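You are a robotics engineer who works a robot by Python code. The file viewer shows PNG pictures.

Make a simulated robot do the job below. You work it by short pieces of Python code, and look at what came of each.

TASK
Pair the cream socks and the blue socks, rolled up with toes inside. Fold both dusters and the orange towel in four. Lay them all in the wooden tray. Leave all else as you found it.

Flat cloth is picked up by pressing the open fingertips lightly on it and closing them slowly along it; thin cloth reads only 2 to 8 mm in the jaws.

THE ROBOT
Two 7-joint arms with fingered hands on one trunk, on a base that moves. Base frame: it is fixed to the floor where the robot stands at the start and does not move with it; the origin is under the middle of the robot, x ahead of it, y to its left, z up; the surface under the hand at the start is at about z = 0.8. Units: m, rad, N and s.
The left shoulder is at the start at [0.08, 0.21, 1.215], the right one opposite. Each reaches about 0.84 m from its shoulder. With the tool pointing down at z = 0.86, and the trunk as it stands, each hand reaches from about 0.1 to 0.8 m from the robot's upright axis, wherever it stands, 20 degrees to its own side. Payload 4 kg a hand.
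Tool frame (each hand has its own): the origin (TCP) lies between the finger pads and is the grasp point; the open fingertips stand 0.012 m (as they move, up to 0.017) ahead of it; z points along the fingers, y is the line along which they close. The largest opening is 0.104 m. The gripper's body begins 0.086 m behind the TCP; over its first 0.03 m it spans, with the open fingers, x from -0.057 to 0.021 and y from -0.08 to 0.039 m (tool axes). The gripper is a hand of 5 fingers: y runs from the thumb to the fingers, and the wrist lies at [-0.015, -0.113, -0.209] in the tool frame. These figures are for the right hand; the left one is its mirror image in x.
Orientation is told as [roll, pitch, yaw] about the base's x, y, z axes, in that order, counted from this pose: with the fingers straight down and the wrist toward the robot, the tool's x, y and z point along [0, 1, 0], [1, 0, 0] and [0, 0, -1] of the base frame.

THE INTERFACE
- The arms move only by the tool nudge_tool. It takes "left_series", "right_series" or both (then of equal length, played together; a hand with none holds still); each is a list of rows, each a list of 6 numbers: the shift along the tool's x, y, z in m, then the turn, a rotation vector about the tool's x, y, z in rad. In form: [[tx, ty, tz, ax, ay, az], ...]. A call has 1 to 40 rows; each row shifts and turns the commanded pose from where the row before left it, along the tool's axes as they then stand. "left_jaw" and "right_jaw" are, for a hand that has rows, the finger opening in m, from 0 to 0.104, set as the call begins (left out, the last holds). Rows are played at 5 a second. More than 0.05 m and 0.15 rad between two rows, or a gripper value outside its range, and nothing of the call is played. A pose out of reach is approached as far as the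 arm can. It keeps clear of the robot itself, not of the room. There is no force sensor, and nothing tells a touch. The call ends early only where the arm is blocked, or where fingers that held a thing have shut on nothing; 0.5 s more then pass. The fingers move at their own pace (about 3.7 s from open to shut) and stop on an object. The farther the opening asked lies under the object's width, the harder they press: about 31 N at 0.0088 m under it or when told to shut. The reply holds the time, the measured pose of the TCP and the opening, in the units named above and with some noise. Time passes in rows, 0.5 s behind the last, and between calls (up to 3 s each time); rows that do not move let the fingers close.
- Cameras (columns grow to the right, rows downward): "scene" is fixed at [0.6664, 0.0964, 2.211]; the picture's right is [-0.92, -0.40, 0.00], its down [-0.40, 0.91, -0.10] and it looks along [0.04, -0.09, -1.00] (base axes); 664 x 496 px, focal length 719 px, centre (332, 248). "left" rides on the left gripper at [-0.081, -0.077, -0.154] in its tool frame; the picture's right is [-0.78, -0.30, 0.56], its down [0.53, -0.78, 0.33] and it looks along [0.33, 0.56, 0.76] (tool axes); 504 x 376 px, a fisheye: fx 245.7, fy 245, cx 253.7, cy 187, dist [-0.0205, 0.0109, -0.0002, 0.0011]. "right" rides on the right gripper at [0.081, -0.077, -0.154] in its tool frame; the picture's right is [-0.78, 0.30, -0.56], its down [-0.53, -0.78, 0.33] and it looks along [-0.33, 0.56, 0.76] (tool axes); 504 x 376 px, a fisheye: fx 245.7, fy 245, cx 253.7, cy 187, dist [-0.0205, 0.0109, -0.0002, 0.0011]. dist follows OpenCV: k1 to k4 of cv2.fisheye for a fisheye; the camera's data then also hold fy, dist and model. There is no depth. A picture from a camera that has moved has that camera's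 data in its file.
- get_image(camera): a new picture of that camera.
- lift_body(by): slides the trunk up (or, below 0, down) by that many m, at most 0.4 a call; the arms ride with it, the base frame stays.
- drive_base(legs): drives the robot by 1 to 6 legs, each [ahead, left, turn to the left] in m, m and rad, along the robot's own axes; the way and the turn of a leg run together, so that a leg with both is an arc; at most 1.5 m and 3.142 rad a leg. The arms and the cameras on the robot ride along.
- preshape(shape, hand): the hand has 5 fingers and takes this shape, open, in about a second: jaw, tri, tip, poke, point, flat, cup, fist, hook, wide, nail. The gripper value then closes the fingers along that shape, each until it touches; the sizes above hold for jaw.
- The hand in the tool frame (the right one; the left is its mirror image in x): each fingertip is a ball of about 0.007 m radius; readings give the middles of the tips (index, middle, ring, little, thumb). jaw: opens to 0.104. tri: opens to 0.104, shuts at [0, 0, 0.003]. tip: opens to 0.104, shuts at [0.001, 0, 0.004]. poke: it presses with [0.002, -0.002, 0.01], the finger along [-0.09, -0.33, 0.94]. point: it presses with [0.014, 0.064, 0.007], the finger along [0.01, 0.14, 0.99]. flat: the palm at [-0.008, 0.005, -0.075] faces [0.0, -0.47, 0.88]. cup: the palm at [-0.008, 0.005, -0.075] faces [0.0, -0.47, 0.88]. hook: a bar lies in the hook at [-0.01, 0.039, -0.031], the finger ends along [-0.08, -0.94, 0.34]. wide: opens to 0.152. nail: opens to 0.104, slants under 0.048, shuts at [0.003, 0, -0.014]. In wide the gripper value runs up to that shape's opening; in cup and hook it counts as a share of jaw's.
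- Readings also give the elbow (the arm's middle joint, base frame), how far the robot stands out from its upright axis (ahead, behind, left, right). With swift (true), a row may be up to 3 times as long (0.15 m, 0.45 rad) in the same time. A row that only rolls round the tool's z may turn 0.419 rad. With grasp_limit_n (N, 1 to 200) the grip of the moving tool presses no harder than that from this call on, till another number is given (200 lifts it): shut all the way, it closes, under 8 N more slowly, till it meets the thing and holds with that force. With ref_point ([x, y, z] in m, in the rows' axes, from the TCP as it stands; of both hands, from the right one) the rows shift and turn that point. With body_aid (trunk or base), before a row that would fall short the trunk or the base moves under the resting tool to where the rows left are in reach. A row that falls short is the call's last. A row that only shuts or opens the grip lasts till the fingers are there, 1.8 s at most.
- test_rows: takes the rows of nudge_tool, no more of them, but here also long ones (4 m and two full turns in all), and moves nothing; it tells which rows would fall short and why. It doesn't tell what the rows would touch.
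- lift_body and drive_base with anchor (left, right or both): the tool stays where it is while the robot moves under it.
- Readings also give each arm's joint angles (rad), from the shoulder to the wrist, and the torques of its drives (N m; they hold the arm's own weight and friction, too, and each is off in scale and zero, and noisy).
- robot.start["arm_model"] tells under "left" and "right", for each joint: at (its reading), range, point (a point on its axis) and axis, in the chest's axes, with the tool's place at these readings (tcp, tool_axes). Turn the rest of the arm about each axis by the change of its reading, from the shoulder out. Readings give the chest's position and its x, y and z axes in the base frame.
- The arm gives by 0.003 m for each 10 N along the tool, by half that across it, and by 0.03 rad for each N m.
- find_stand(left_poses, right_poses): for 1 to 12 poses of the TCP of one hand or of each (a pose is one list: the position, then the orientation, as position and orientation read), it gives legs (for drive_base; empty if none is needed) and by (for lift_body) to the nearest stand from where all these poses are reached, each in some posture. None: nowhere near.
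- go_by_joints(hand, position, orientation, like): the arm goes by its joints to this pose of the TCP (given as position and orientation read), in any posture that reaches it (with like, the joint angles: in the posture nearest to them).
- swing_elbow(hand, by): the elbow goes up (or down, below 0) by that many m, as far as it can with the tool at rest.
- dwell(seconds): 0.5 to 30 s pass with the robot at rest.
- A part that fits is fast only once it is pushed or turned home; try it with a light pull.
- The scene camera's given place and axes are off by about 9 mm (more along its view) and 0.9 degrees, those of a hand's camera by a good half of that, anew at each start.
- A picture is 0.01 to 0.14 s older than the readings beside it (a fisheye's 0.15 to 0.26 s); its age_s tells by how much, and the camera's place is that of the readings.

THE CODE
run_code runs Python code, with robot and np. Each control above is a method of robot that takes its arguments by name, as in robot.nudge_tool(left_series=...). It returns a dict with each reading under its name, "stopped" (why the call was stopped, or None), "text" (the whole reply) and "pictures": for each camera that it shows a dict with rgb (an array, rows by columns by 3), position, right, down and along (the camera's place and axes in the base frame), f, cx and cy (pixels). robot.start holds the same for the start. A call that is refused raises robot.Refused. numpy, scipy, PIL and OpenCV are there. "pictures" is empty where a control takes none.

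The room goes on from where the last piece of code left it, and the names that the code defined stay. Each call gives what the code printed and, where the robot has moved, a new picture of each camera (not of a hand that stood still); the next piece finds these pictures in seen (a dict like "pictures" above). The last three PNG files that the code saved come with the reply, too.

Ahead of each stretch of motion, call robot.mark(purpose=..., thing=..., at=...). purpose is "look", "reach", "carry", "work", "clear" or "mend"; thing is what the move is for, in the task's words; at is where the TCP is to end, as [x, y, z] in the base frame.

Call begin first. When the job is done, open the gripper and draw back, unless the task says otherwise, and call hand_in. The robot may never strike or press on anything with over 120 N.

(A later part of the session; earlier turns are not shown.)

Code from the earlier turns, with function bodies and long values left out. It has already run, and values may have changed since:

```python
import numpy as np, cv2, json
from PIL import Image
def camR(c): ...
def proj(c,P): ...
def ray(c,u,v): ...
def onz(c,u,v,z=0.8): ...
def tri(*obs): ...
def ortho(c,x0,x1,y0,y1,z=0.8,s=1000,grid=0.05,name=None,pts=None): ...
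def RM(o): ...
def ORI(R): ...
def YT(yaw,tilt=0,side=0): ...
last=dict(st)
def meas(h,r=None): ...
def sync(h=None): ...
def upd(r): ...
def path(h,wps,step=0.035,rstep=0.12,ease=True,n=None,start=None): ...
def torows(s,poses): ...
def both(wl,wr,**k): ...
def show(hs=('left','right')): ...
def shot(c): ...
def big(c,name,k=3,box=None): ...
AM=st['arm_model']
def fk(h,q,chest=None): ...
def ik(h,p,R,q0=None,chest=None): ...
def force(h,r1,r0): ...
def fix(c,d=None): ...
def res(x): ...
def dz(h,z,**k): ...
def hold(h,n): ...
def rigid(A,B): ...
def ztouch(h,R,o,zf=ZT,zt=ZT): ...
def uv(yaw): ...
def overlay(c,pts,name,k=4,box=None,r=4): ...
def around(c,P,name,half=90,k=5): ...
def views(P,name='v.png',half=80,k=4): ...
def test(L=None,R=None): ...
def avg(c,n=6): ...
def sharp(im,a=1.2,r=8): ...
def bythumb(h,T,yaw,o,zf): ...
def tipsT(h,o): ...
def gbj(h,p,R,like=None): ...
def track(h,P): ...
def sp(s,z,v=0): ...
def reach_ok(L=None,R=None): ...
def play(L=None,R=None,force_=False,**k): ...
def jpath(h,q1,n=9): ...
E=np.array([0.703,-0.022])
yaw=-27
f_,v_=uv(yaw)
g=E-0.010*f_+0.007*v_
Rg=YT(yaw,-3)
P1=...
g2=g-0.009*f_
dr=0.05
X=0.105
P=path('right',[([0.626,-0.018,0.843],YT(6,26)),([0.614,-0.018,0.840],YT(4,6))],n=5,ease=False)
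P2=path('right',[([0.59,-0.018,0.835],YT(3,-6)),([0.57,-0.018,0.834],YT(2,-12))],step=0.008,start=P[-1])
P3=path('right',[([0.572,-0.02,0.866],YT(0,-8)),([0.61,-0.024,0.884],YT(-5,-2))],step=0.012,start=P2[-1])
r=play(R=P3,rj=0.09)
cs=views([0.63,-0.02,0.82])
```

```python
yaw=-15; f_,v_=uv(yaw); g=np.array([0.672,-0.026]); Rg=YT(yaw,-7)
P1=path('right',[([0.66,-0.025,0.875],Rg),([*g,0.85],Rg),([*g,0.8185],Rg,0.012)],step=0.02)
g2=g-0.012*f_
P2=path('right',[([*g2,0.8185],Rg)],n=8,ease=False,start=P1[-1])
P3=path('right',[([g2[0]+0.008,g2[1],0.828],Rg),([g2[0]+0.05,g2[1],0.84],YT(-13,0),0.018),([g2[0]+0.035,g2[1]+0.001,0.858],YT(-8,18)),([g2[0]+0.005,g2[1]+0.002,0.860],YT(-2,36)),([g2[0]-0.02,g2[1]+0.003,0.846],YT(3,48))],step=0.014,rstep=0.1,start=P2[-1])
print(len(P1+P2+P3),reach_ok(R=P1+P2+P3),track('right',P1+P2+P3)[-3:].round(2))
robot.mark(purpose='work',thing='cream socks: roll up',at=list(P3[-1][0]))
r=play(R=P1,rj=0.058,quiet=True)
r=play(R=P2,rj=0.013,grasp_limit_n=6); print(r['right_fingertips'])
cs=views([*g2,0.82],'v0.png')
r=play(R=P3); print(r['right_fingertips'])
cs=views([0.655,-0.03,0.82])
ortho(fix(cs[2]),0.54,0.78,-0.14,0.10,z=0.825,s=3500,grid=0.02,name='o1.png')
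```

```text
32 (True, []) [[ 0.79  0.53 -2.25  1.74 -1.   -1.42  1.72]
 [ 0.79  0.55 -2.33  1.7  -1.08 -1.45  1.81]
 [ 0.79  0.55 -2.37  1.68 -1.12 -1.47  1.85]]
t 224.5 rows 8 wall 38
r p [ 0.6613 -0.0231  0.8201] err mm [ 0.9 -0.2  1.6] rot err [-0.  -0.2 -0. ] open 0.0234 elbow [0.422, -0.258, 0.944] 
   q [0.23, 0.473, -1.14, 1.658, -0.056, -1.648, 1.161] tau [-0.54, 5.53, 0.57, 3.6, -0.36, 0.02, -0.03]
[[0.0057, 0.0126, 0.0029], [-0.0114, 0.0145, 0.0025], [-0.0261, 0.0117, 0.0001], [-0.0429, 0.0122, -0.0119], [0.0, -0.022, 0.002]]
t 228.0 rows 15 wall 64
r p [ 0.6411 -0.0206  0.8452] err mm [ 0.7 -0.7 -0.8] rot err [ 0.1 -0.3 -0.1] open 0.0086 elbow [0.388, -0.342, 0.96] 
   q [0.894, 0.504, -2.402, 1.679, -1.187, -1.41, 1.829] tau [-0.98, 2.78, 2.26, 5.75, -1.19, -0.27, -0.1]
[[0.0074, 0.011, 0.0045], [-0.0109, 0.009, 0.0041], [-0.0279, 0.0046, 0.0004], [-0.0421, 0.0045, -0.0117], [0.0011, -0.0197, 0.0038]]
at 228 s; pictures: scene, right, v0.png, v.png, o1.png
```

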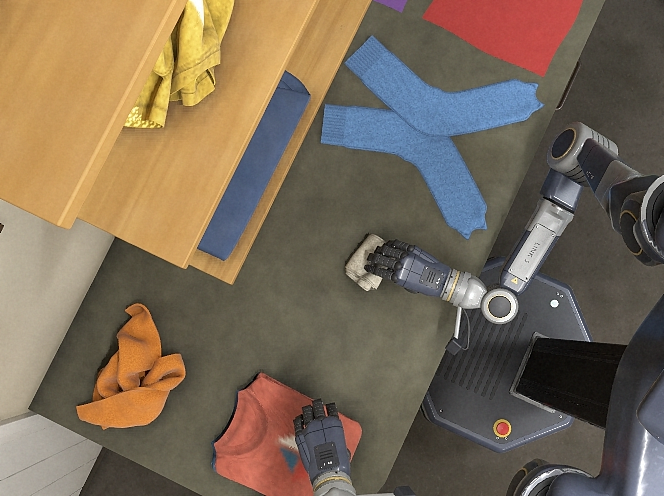

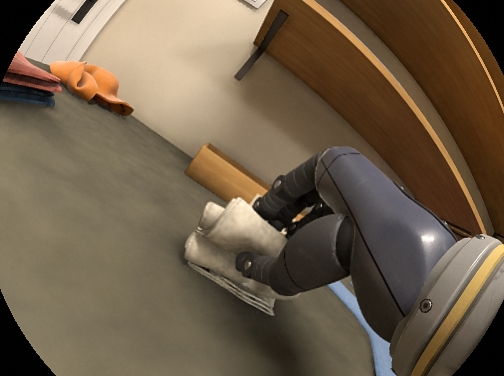

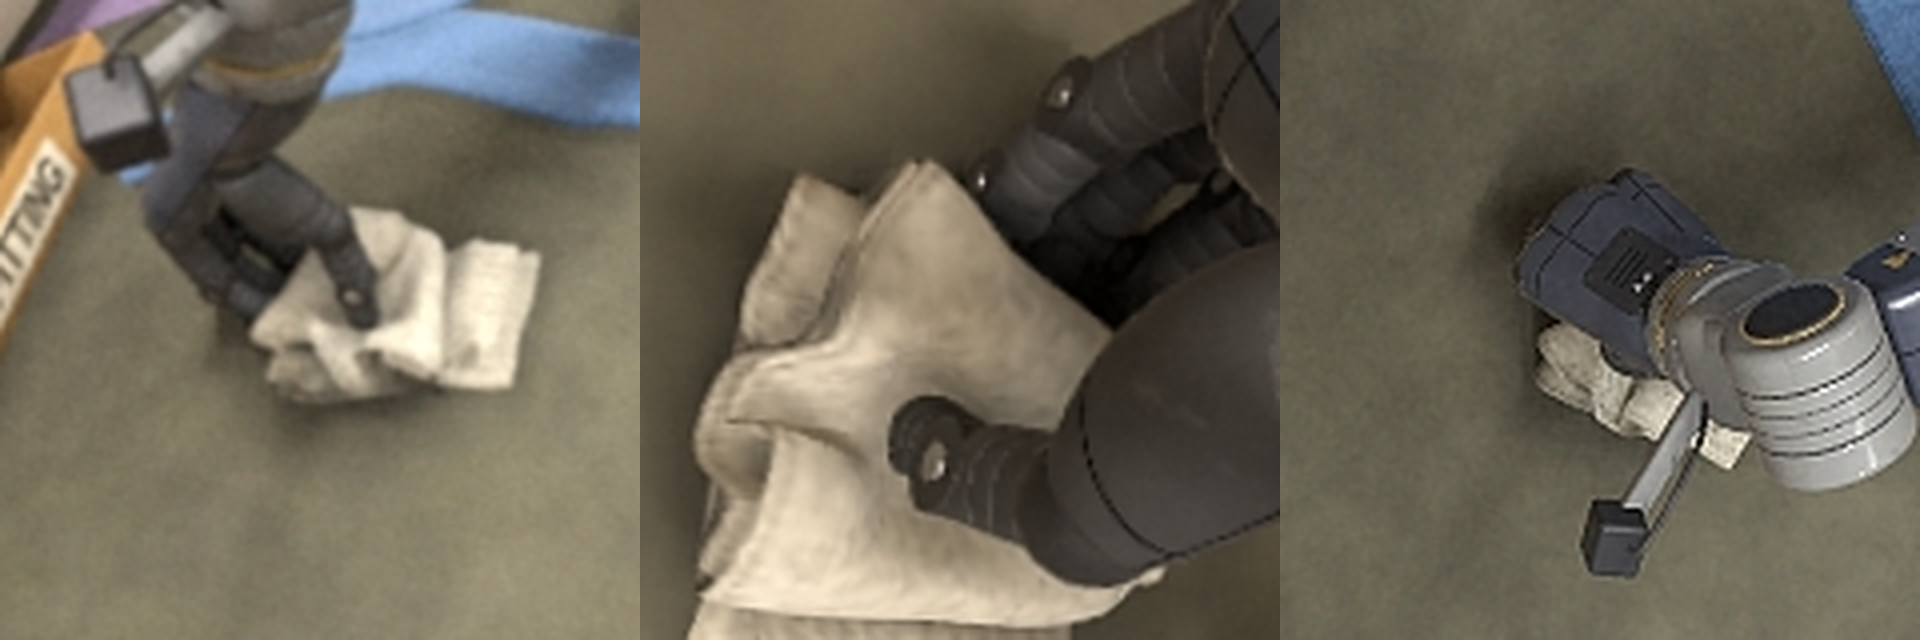

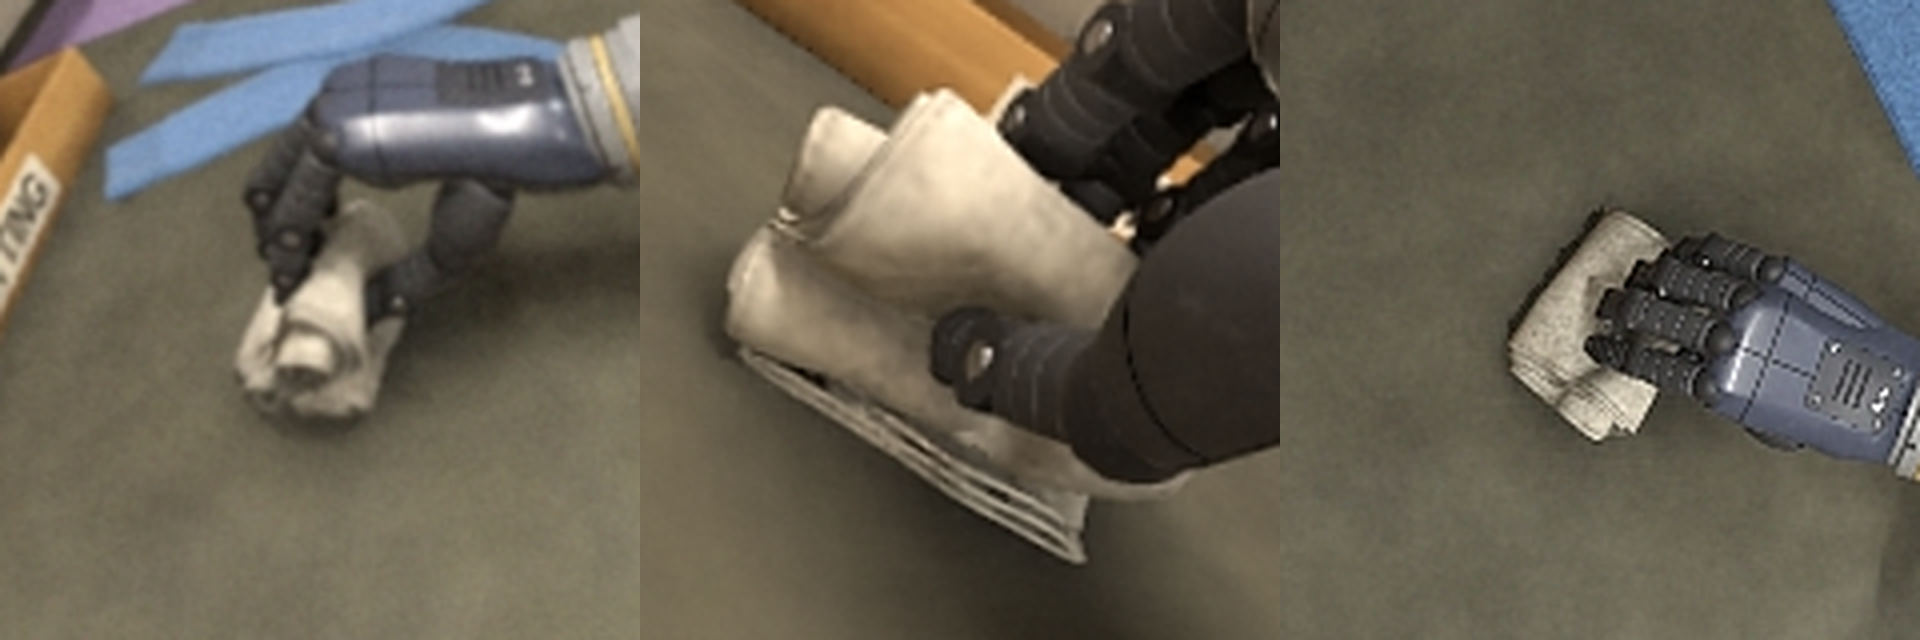

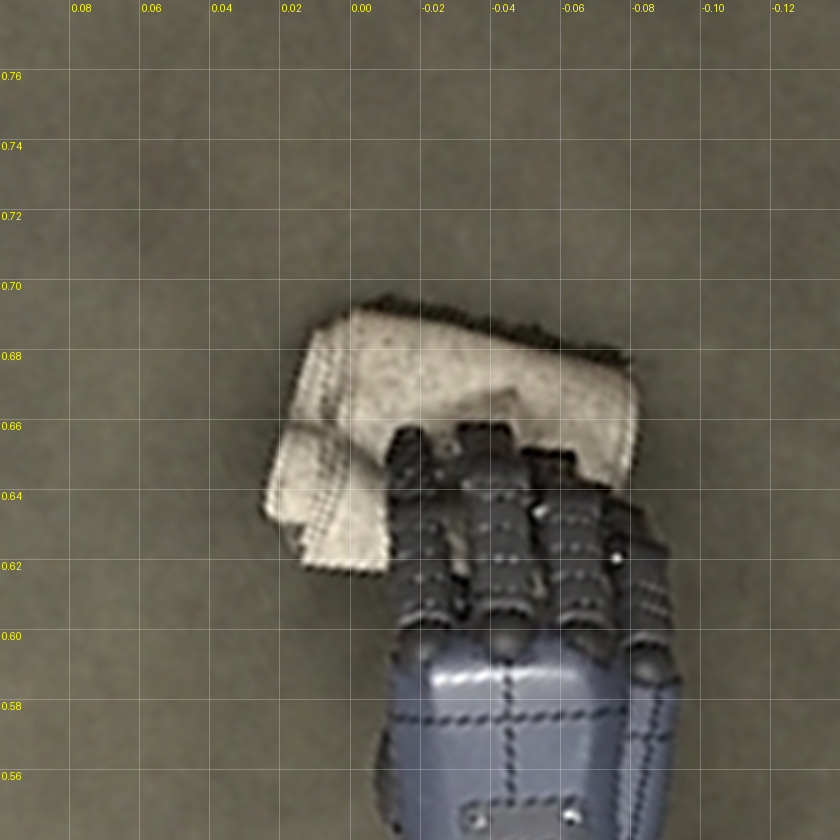

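```python
cs=views([0.65,-0.03,0.83],'v.png',half=90,k=3)
sc=avg('scene',4)
Image.fromarray(sc['rgb']).resize((1328,992),Image.LANCZOS).save('s.png')
I=Image.new('RGB',(1008*2,752)); 
I.paste(Image.fromarray(cs[0]['rgb']).resize((1008,752),Image.LANCZOS),(0,0)); I.paste(Image.fromarray(cs[1]['rgb']).resize((1008,752),Image.LANCZOS),(1008,0)); I.save('h.png')
show(); print(last['text'])
```

```text
l p [0.6002 0.2703 0.9599] err mm [ 0.2  0.3 -0.1] rot err [-0.  -0.3 -0. ] open 0.036 elbow [0.285, 0.408, 0.99] 
   q [1.557, 0.744, -1.19, 2.0, 1.354, -1.604, -0.693] tau [0.45, 6.91, 2.83, 2.9, 0.64, 0.65, -0.14]
r p [ 0.6411 -0.0206  0.8452] err mm [ 0.7 -0.7 -0.8] rot err [ 0.1 -0.3 -0.1] open 0.0086 elbow [0.388, -0.342, 0.96] 
   q [0.894, 0.504, -2.402, 1.679, -1.187, -1.41, 1.829] tau [-0.98, 2.78, 2.26, 5.75, -1.19, -0.27, -0.1]
time: 228.0
left_position: [0.6002, 0.2703, 0.9599]
left_orientation: [0.004, -0.073, -0.908]
left_opening: 0.036
left_shape: jaw
left_fingertips: [[-0.0058, 0.0268, 0.0043], [0.0103, 0.027, 0.0038], [0.026, 0.0277, 0.0003], [0.0429, 0.0286, -0.0117], [0.0003, -0.0282, 0.0042]]
left_joint angles: [1.557, 0.744, -1.19, 2.0, 1.354, -1.604, -0.693]
left_joint torques: [0.45, 6.91, 2.83, 2.9, 0.64, 0.65, -0.14]
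left_elbow: [0.285, 0.408, 0.99]
right_position: [0.6411, -0.0206, 0.8452]
right_orientation: [0.003, -0.843, 0.049]
right_opening: 0.0086
right_shape: jaw
right_fingertips: [[0.0074, 0.011, 0.0045], [-0.0109, 0.009, 0.0041], [-0.0279, 0.0046, 0.0004], [-0.0421, 0.0045, -0.0117], [0.0011, -0.0197, 0.0038]]
right_joint angles: [0.894, 0.504, -2.402, 1.679, -1.187, -1.41, 1.829]
right_joint torques: [-0.98, 2.78, 2.26, 5.75, -1.19, -0.27, -0.1]
right_elbow: [0.388, -0.342, 0.96]
right joints allow a turn about the tool's z of: [3.84, -2.269]
trunk travel left (down, up): [-0.59, 0.25]
robot x, y, heading: [0.2187, -0.0004, -0.004]
stands out: [0.45, 0.27, 0.48, 0.4]
chest position: [0.2224, 0.0008, 1.2153]
chest axes: [[1.0, -0.0017, -0.0015], [0.0017, 1.0, -0.0007], [0.0015, 0.0007, 1.0]]
at 228 s; pictures: v.png, s.png
```

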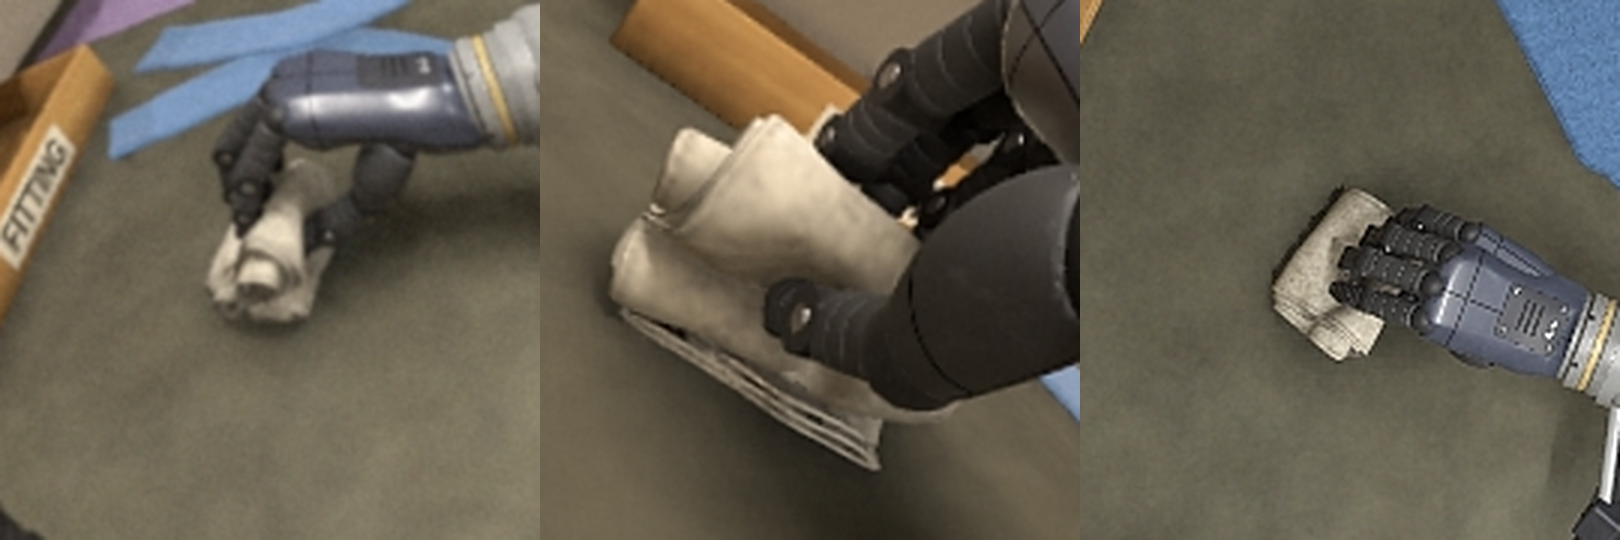

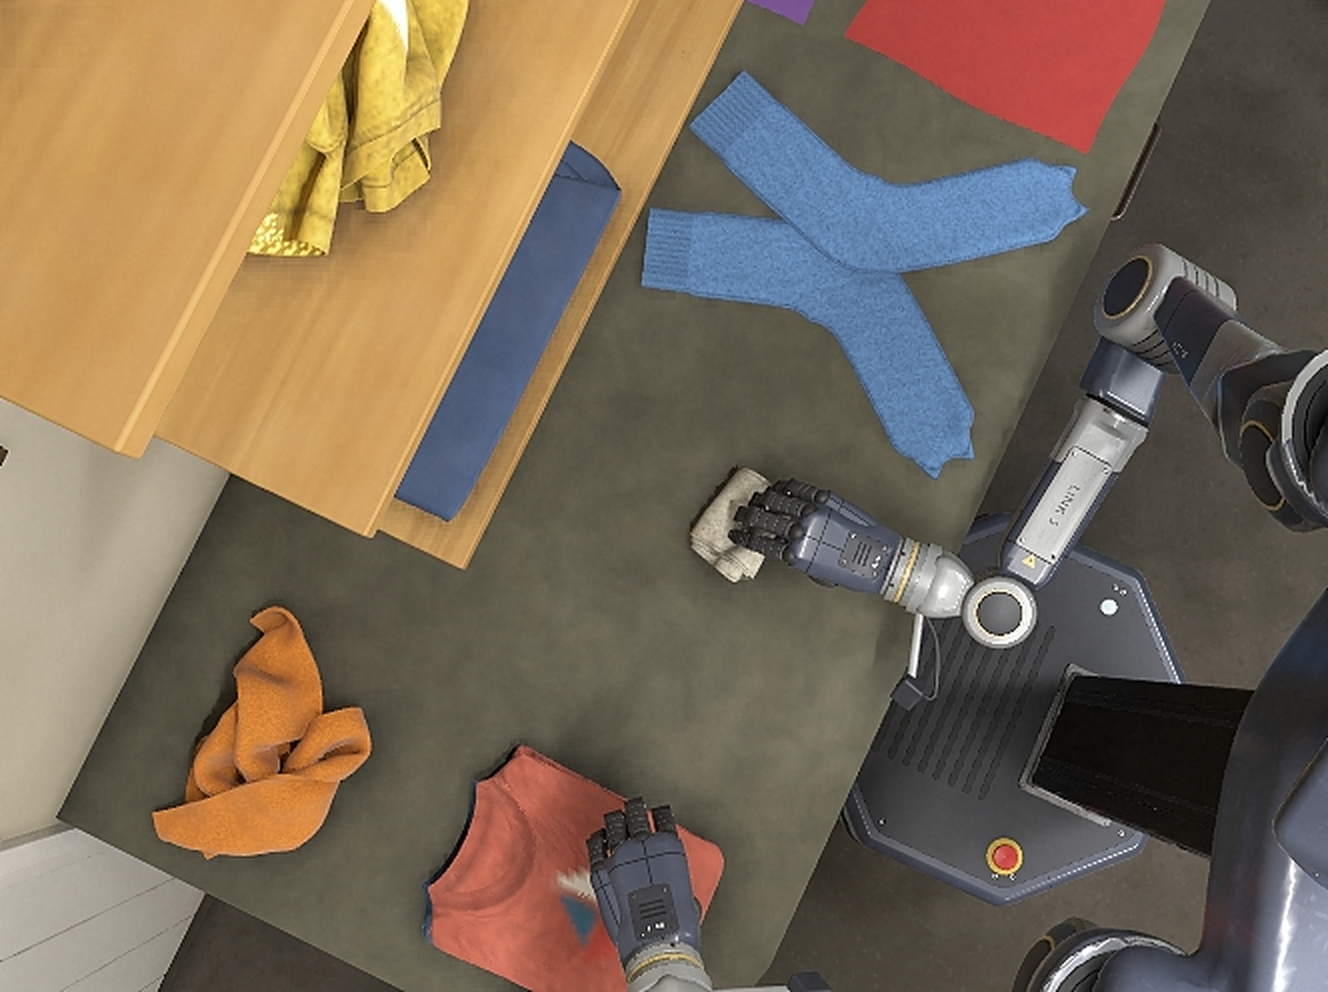

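```python
cl=avg('left',6); cr=avg('right',6)
around(cl,[0.65,-0.0,0.83],'a.png',half=55,k=8)
Image.fromarray(cr['rgb']).resize((1260,940),Image.LANCZOS).save('b.png')
Image.fromarray(cl['rgb']).resize((1260,940),Image.LANCZOS).save('c.png')
```

```text
at 228 s; pictures: a.png, b.png, c.png
```

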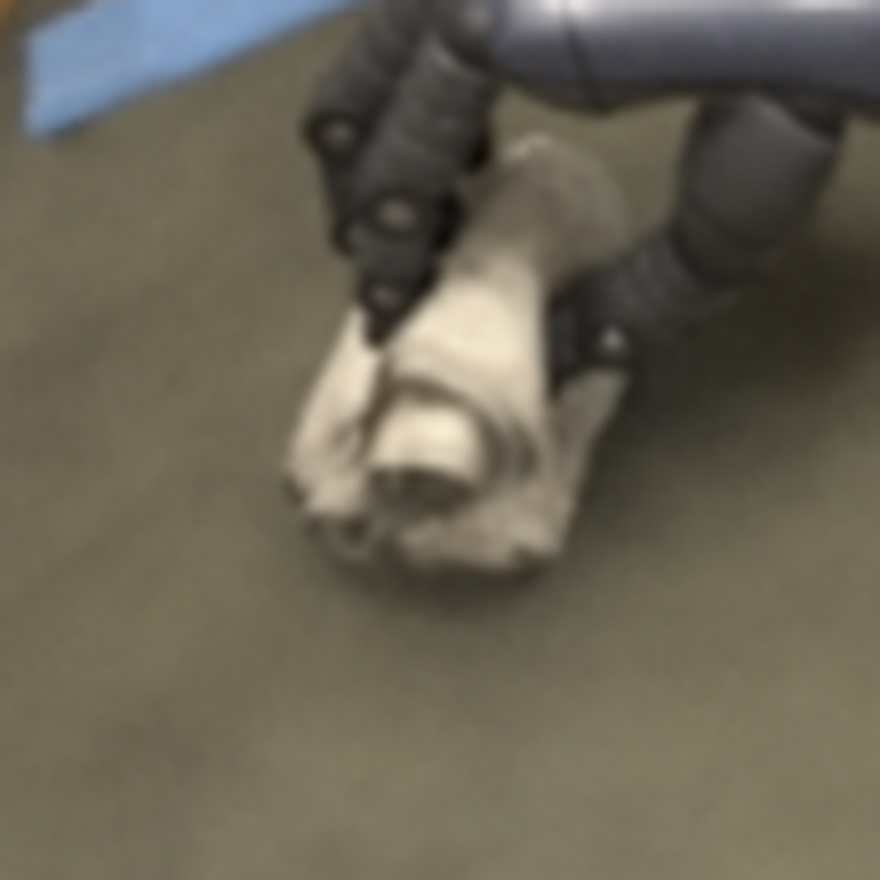

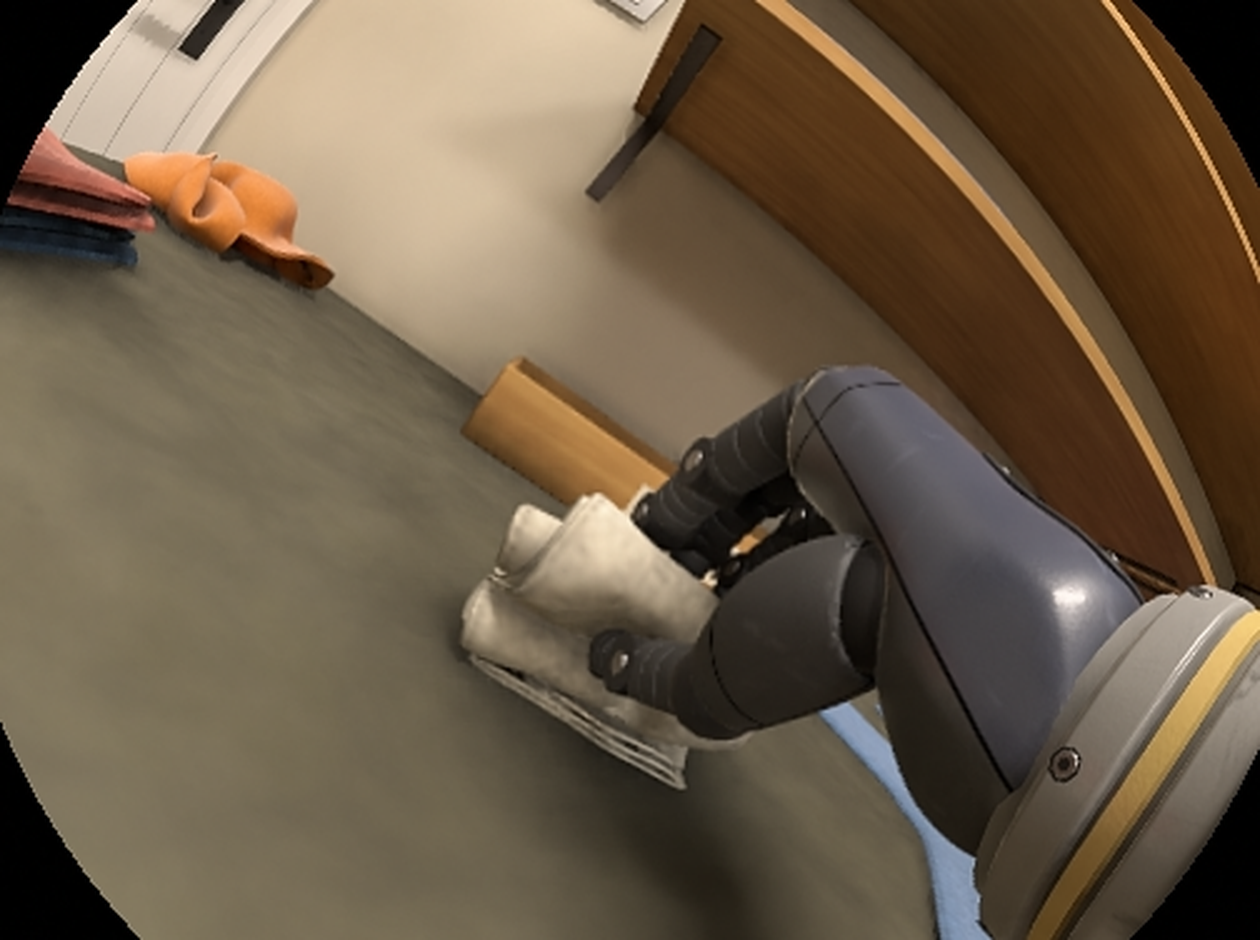

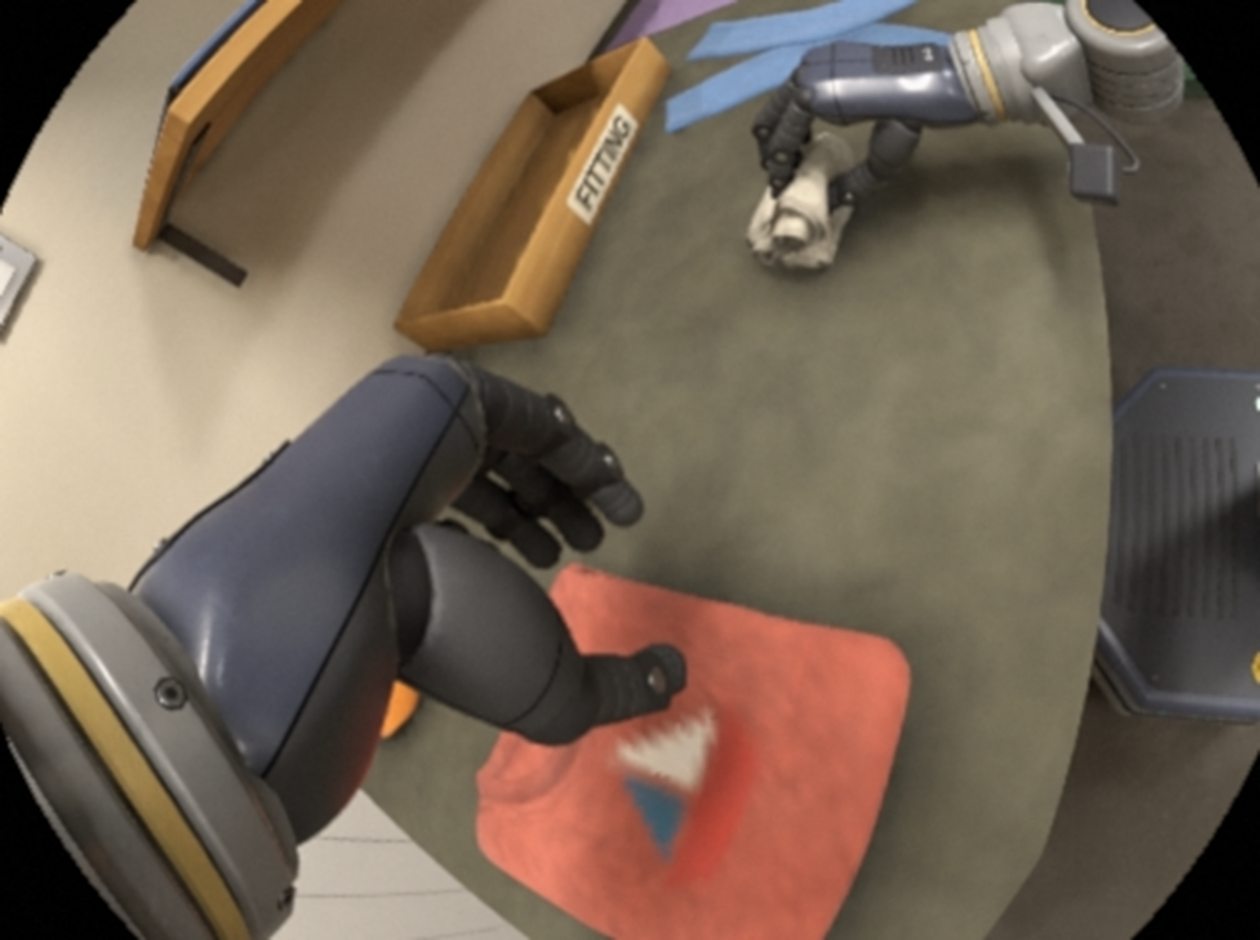

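```python
for base in [(0.22,0),(0.25,-0.2),(0.27,-0.25),(0.29,-0.28)]:
    for tl in (30,35,40):
        q,e=ik('right',np.array([1.06,-0.31,0.855]),YT(0,tl),chest=[base[0],base[1],1.215]); print(base,tl,q.round(2),round(e,4))
print(AM['right']['range'])
robot.mark(purpose='carry',thing='rolled cream socks',at=[0.68,-0.06,0.96])
P=path('right',[([0.645,-0.022,0.885],YT(3,46),0.015),([0.68,-0.06,0.96],YT(2,40),0.025)])
play(R=P)
cs=views([0.68,-0.06,0.92],'v.png',half=90,k=3)
```

```text
(0.22, 0) 30 [ 0.24  1.16 -1.25  0.08 -0.42  0.11  1.58] 0.0194
(0.22, 0) 35 [ 0.23  1.11 -0.87  0.08 -0.17  0.16  0.95] 0.0178
(0.22, 0) 40 [ 0.28  1.11 -1.51  0.21 -1.56 -0.2   2.95] 0.0267
(0.25, -0.2) 30 [ 0.01  1.17 -1.73  0.32  0.02 -0.31  1.71] 0.0001
(0.25, -0.2) 35 [ 0.02  1.14 -1.74  0.34 -0.34 -0.35  2.05] 0.0
(0.25, -0.2) 40 [ 0.01  1.11 -1.77  0.32 -0.59 -0.42  2.32] 0.0
(0.27, -0.25) 30 [-0.03  1.16 -1.66  0.43 -0.02 -0.45  1.69] 0.0
(0.27, -0.25) 35 [-0.02  1.13 -1.69  0.44 -0.27 -0.49  1.93] 0.0
(0.27, -0.25) 40 [-0.03  1.1  -1.72  0.42 -0.48 -0.54  2.15] 0.0
(0.29, -0.28) 30 [-0.03  1.14 -1.64  0.53 -0.04 -0.57  1.69] 0.0
(0.29, -0.28) 35 [-0.03  1.11 -1.66  0.54 -0.25 -0.6   1.88] 0.0
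(0.29, -0.28) 40 [-0.04  1.08 -1.69  0.52 -0.43 -0.64  2.07] 0.0
[[-1.8675, 1.8675], [-1.15192, 2.16421], [-2.56563, 2.56563], [0.03491, 2.56563], [-2.86234, 2.86234], [-2.00713, 2.00713], [-3.00197, 3.00197]]
t 230.3 rows 9 wall 40
r p [ 0.6802 -0.0607  0.9595] err mm [ 0.2 -0.7 -0.5] rot err [ 0.1 -0.4  0.2] open 0.0083 elbow [0.387, -0.368, 0.975] 
   q [0.972, 0.609, -2.07, 2.105, -0.754, -1.307, 1.318] tau [-0.36, 4.64, 2.21, 5.7, -1.42, 0.27, 0.02]
at 231 s; pictures: scene, right, v.png
```

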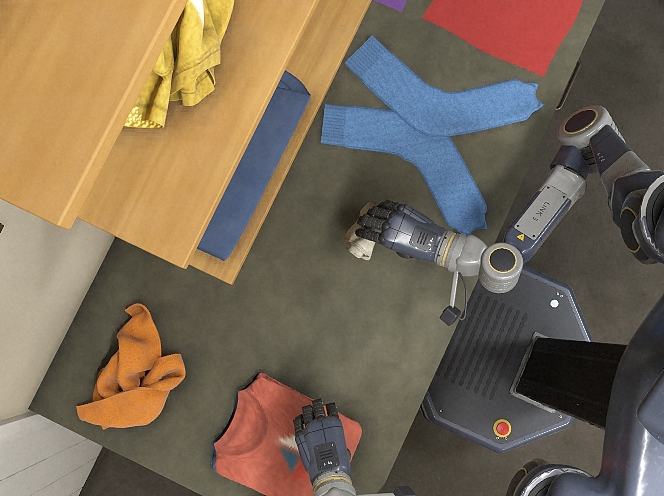

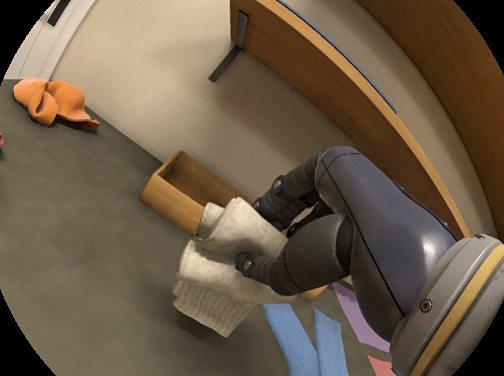

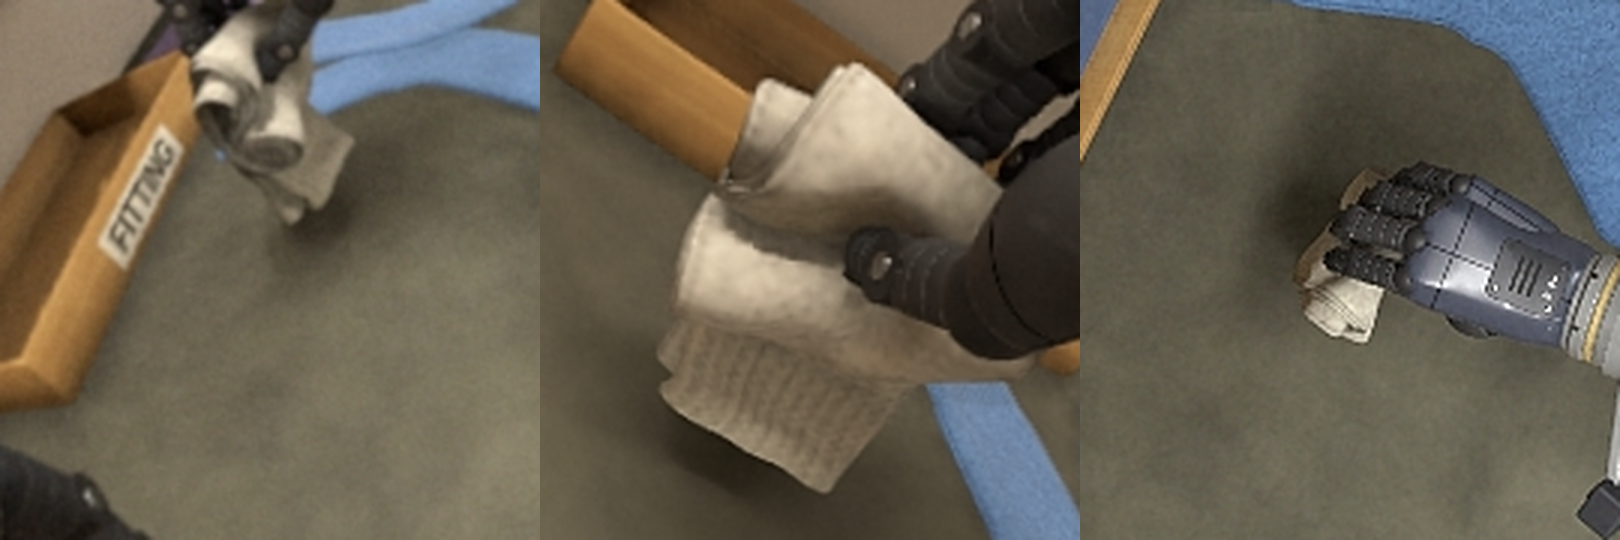

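```python
robot.mark(purpose='carry',thing='rolled cream socks',at=[0.75,-0.33,0.96])
r=upd(robot.drive_base(legs=[[0.07,-0.27,0]])); sync(); print(r['stopped'],r['time'],r['robot x, y, heading']); show()
cl=avg('left',4); cr=avg('right',4)
Image.fromarray(cr['rgb']).resize((1260,940),Image.LANCZOS).save('b.png')
Image.fromarray(cl['rgb']).resize((1260,940),Image.LANCZOS).save('c.png')
```

```text
None 233.0 [0.2913, -0.2692, -0.003]
l p [ 6.695e-01 -2.000e-04  9.600e-01] err mm [0. 0. 0.] rot err [0. 0. 0.] open 0.036 elbow [0.355, 0.139, 0.99] 
   q [1.555, 0.747, -1.19, 1.998, 1.356, -1.606, -0.689] tau [0.54, 7.06, 2.73, 2.85, 0.67, 0.63, -0.15]
r p [ 0.7491 -0.3309  0.9591] err mm [0. 0. 0.] rot err [0. 0. 0.] open 0.0083 elbow [0.455, -0.637, 0.974] 
   q [0.969, 0.606, -2.07, 2.101, -0.756, -1.307, 1.319] tau [-0.18, 4.89, 2.19, 5.94, -1.41, 0.38, -0.01]
at 233 s; pictures: scene, right, left, b.png, c.png
```

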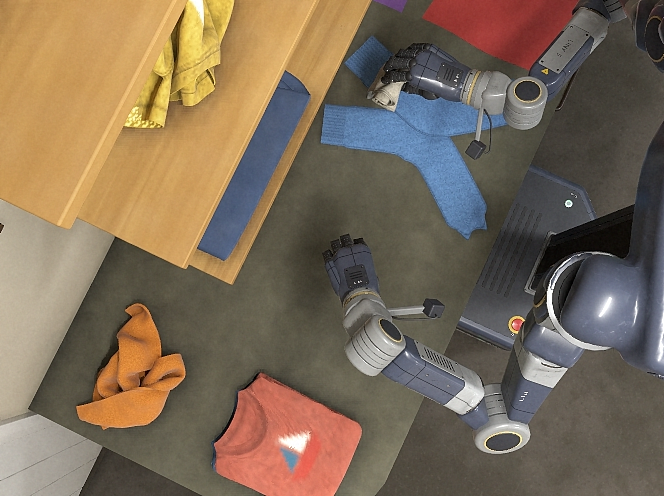

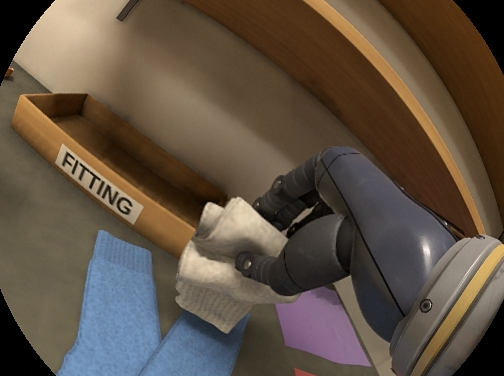

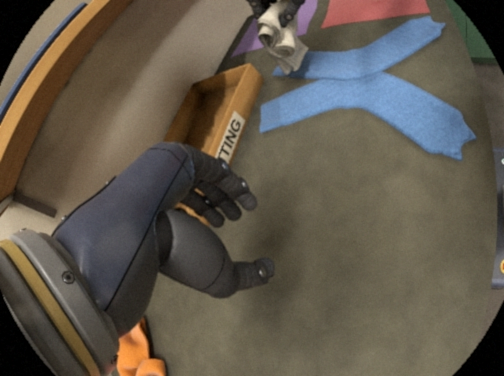

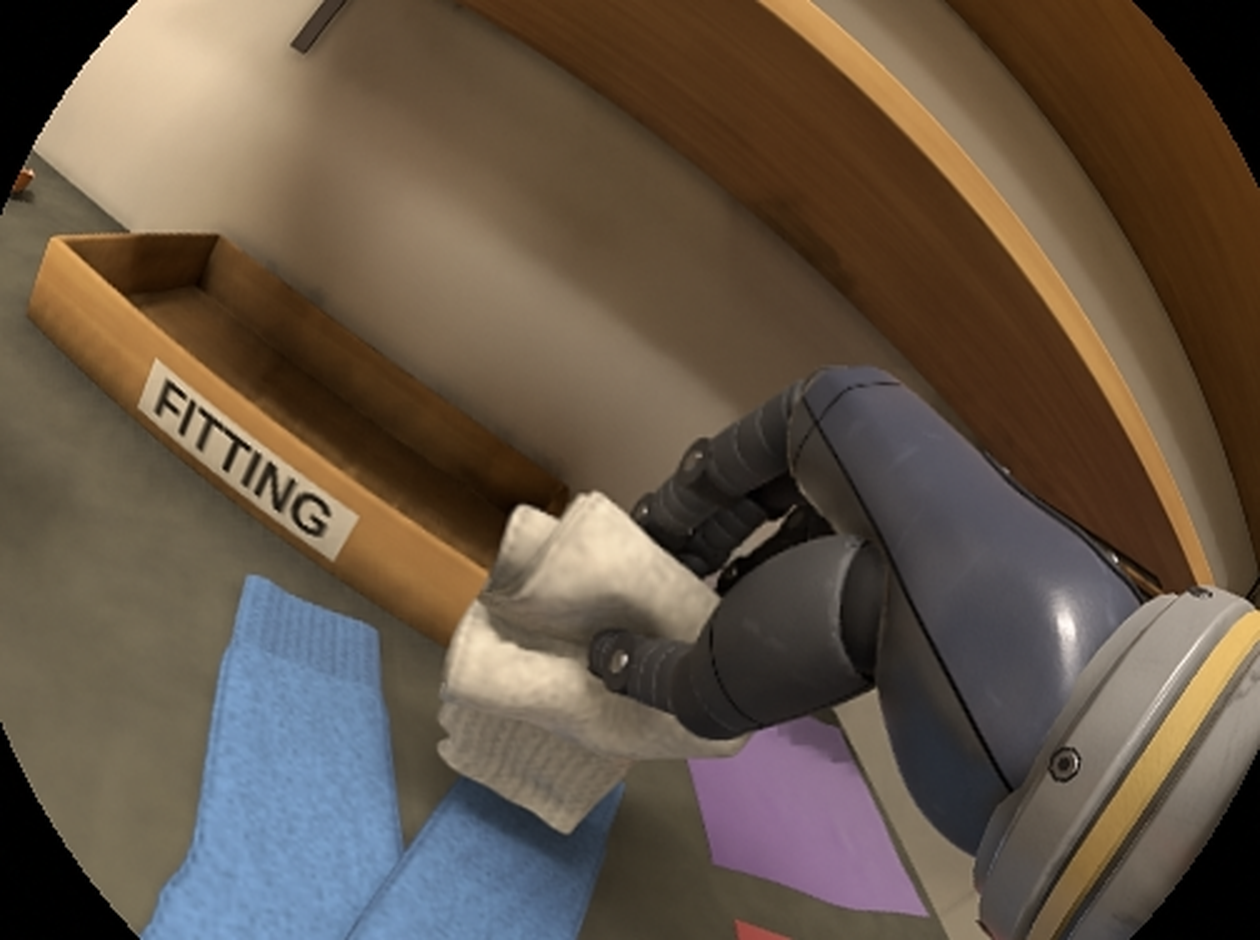

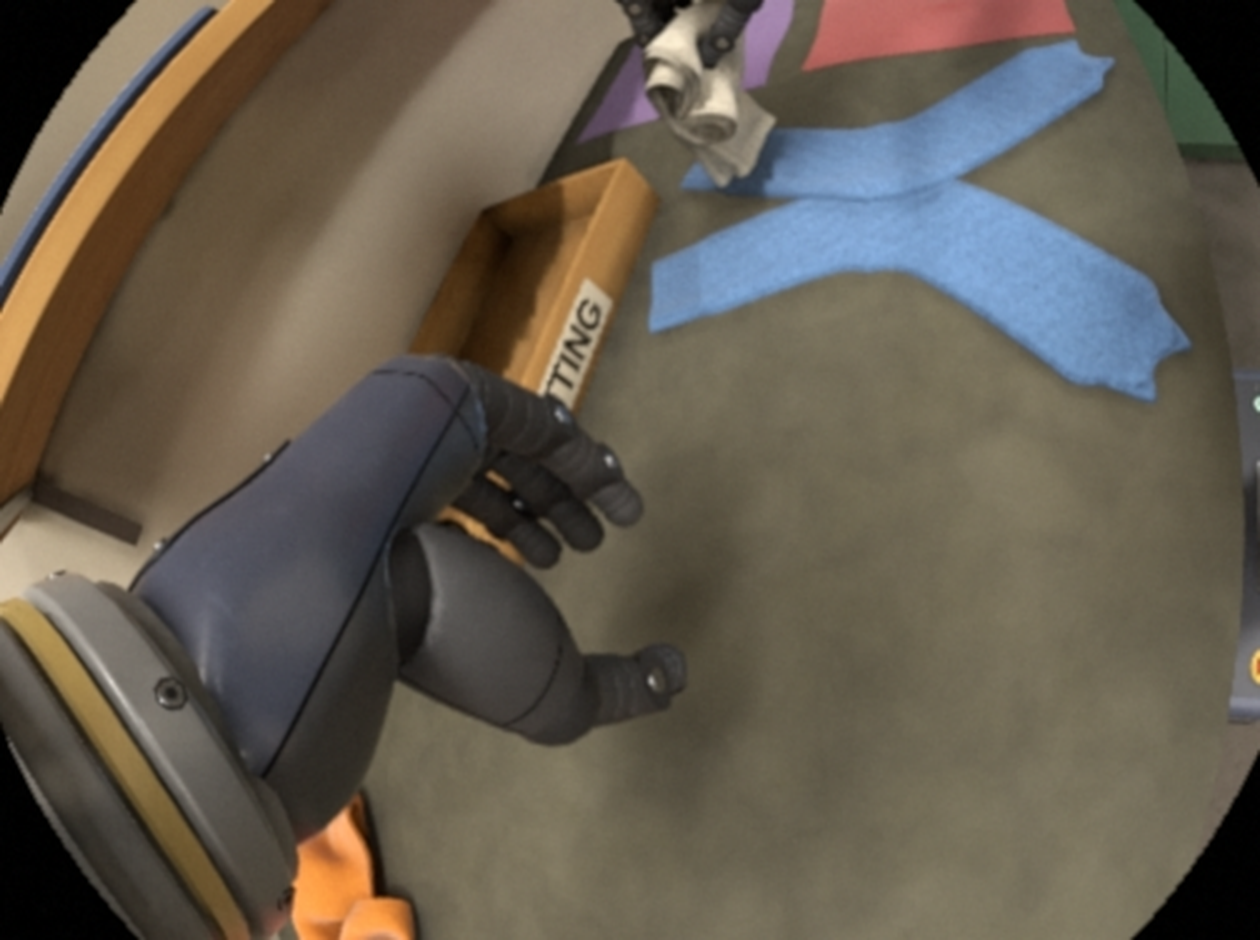

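```python
cl=avg('left',4); cr=avg('right',4); show()
fl,fr=fix(cl),fix(cr)
print('L: front right rim',onz(fl,625/2.5,159/2.5,0.863),' back right rim',onz(fl,483/2.5,210/2.5,0.863),' back right floor',onz(fl,512/2.5,238/2.5,0.81),'front right base',onz(fl,660/2.5,200/2.5,0.80))
print('R: front left rim',onz(fr,52/2.5,237/2.5,0.863),' back left rim',onz(fr,218/2.5,234/2.5,0.863),' back right rim',onz(fr,567/2.5,485/2.5,0.863),'back left floor',onz(fr,200/2.5,284/2.5,0.81),'front left base',onz(fr,28/2.5,313/2.5,0.80))
```

```text
l p [ 6.695e-01 -2.000e-04  9.600e-01] err mm [0. 0. 0.] rot err [0. 0. 0.] open 0.036 elbow [0.355, 0.139, 0.99] 
   q [1.555, 0.747, -1.19, 1.998, 1.356, -1.606, -0.689] tau [0.54, 7.06, 2.73, 2.85, 0.67, 0.63, -0.15]
r p [ 0.7491 -0.3309  0.9591] err mm [0. 0. 0.] rot err [0. 0. 0.] open 0.0083 elbow [0.455, -0.637, 0.974] 
   q [0.969, 0.606, -2.07, 2.101, -0.756, -1.307, 1.319] tau [-0.18, 4.89, 2.19, 5.94, -1.41, 0.38, -0.01]
L: front right rim [ 0.88229904 -0.36817143  0.863     ]  back right rim [ 1.09609037 -0.37706603  0.863     ]  back right floor [ 1.10020083 -0.37636643  0.81      ] front right base [ 0.88924518 -0.3751561   0.8       ]
R: front left rim [0.89344145 0.0401549  0.863     ]  back left rim [1.10422575 0.03105114 0.863     ]  back right rim [ 1.09007894 -0.37394236  0.863     ] back left floor [1.11182711 0.02797147 0.81      ] front left base [0.90347319 0.04921662 0.8       ]
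at 233 s; pictures: none, as the robot has not moved
```

```python
robot.mark(purpose='carry',thing='rolled cream socks',at=[1.047,-0.293,0.859])
P=path('right',[([0.86,-0.305,0.974],YT(0,40),0.035),([0.965,-0.295,0.958],YT(-1,40),0.03),([1.01,-0.293,0.925],YT(-1,40),0.02),([1.035,-0.293,0.888],YT(-1,41),0.015),([1.047,-0.293,0.859],YT(-1,42),0.012)])
print(len(P)); print(track('right',P)[::3].round(2)); print(reach_ok(R=P))
play(R=P)
cs=views([1.05,-0.3,0.84],'v.png',half=90,k=3)
```

```text
18
[[ 0.91  0.59 -1.98  2.07 -0.72 -1.29  1.29]
 [ 0.53  0.71 -1.54  1.81 -0.53 -1.23  1.27]
 [ 0.33  0.86 -1.38  1.46 -0.43 -1.07  1.36]
 [ 0.2   0.93 -1.32  1.15 -0.44 -0.91  1.47]
 [ 0.1   0.95 -1.31  0.9  -0.53 -0.78  1.64]
 [ 0.    0.95 -1.32  0.68 -0.66 -0.7   1.85]]
(True, [])
t 237.3 rows 18 wall 58
r p [ 1.0474 -0.2927  0.859 ] err mm [0.4 0.3 0. ] rot err [-0.2  0.  -0.1] open 0.0083 elbow [0.604, -0.493, 1.028] 
   q [-0.028, 0.92, -1.237, 0.635, -0.77, -0.674, 1.874] tau [-0.61, 15.28, 1.86, 4.27, -0.83, -0.4, -0.03]
at 237 s; pictures: scene, right, v.png
```

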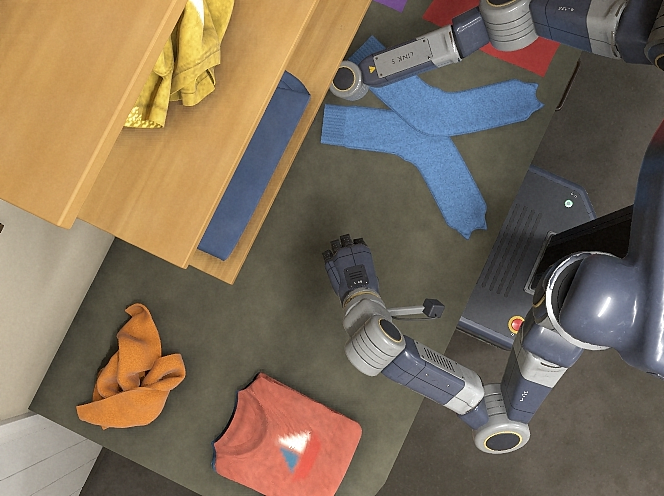

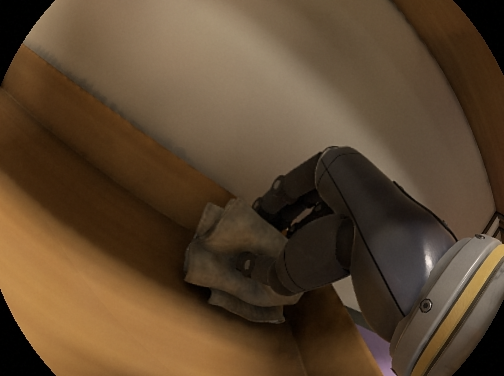

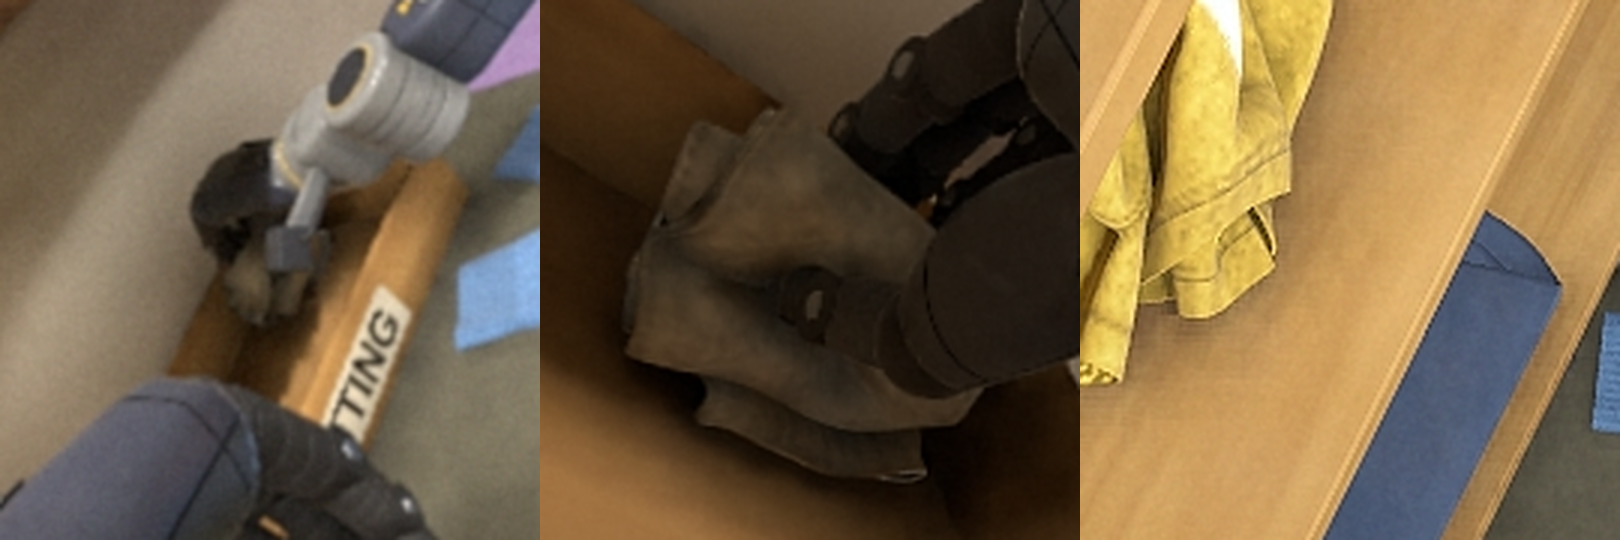

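```python
def gam(c,g=0.55):
    o=dict(c); o['rgb']=(255*(c['rgb']/255.)**g).clip(0,255).astype(np.uint8); return o
cl=avg('left',10); cr=avg('right',6)
around(gam(cl),[1.05,-0.27,0.84],'a.png',half=45,k=10)
around(gam(cr),[1.05,-0.3,0.83],'b.png',half=110,k=4)
print('flap',onz(fix(cr),210,304,0.815),onz(fix(cr),284,322,0.815))
```

```text
flap [ 1.00258681 -0.27882845  0.815     ] [ 1.01239961 -0.35259268  0.815     ]
at 239 s; pictures: a.png, b.png
```

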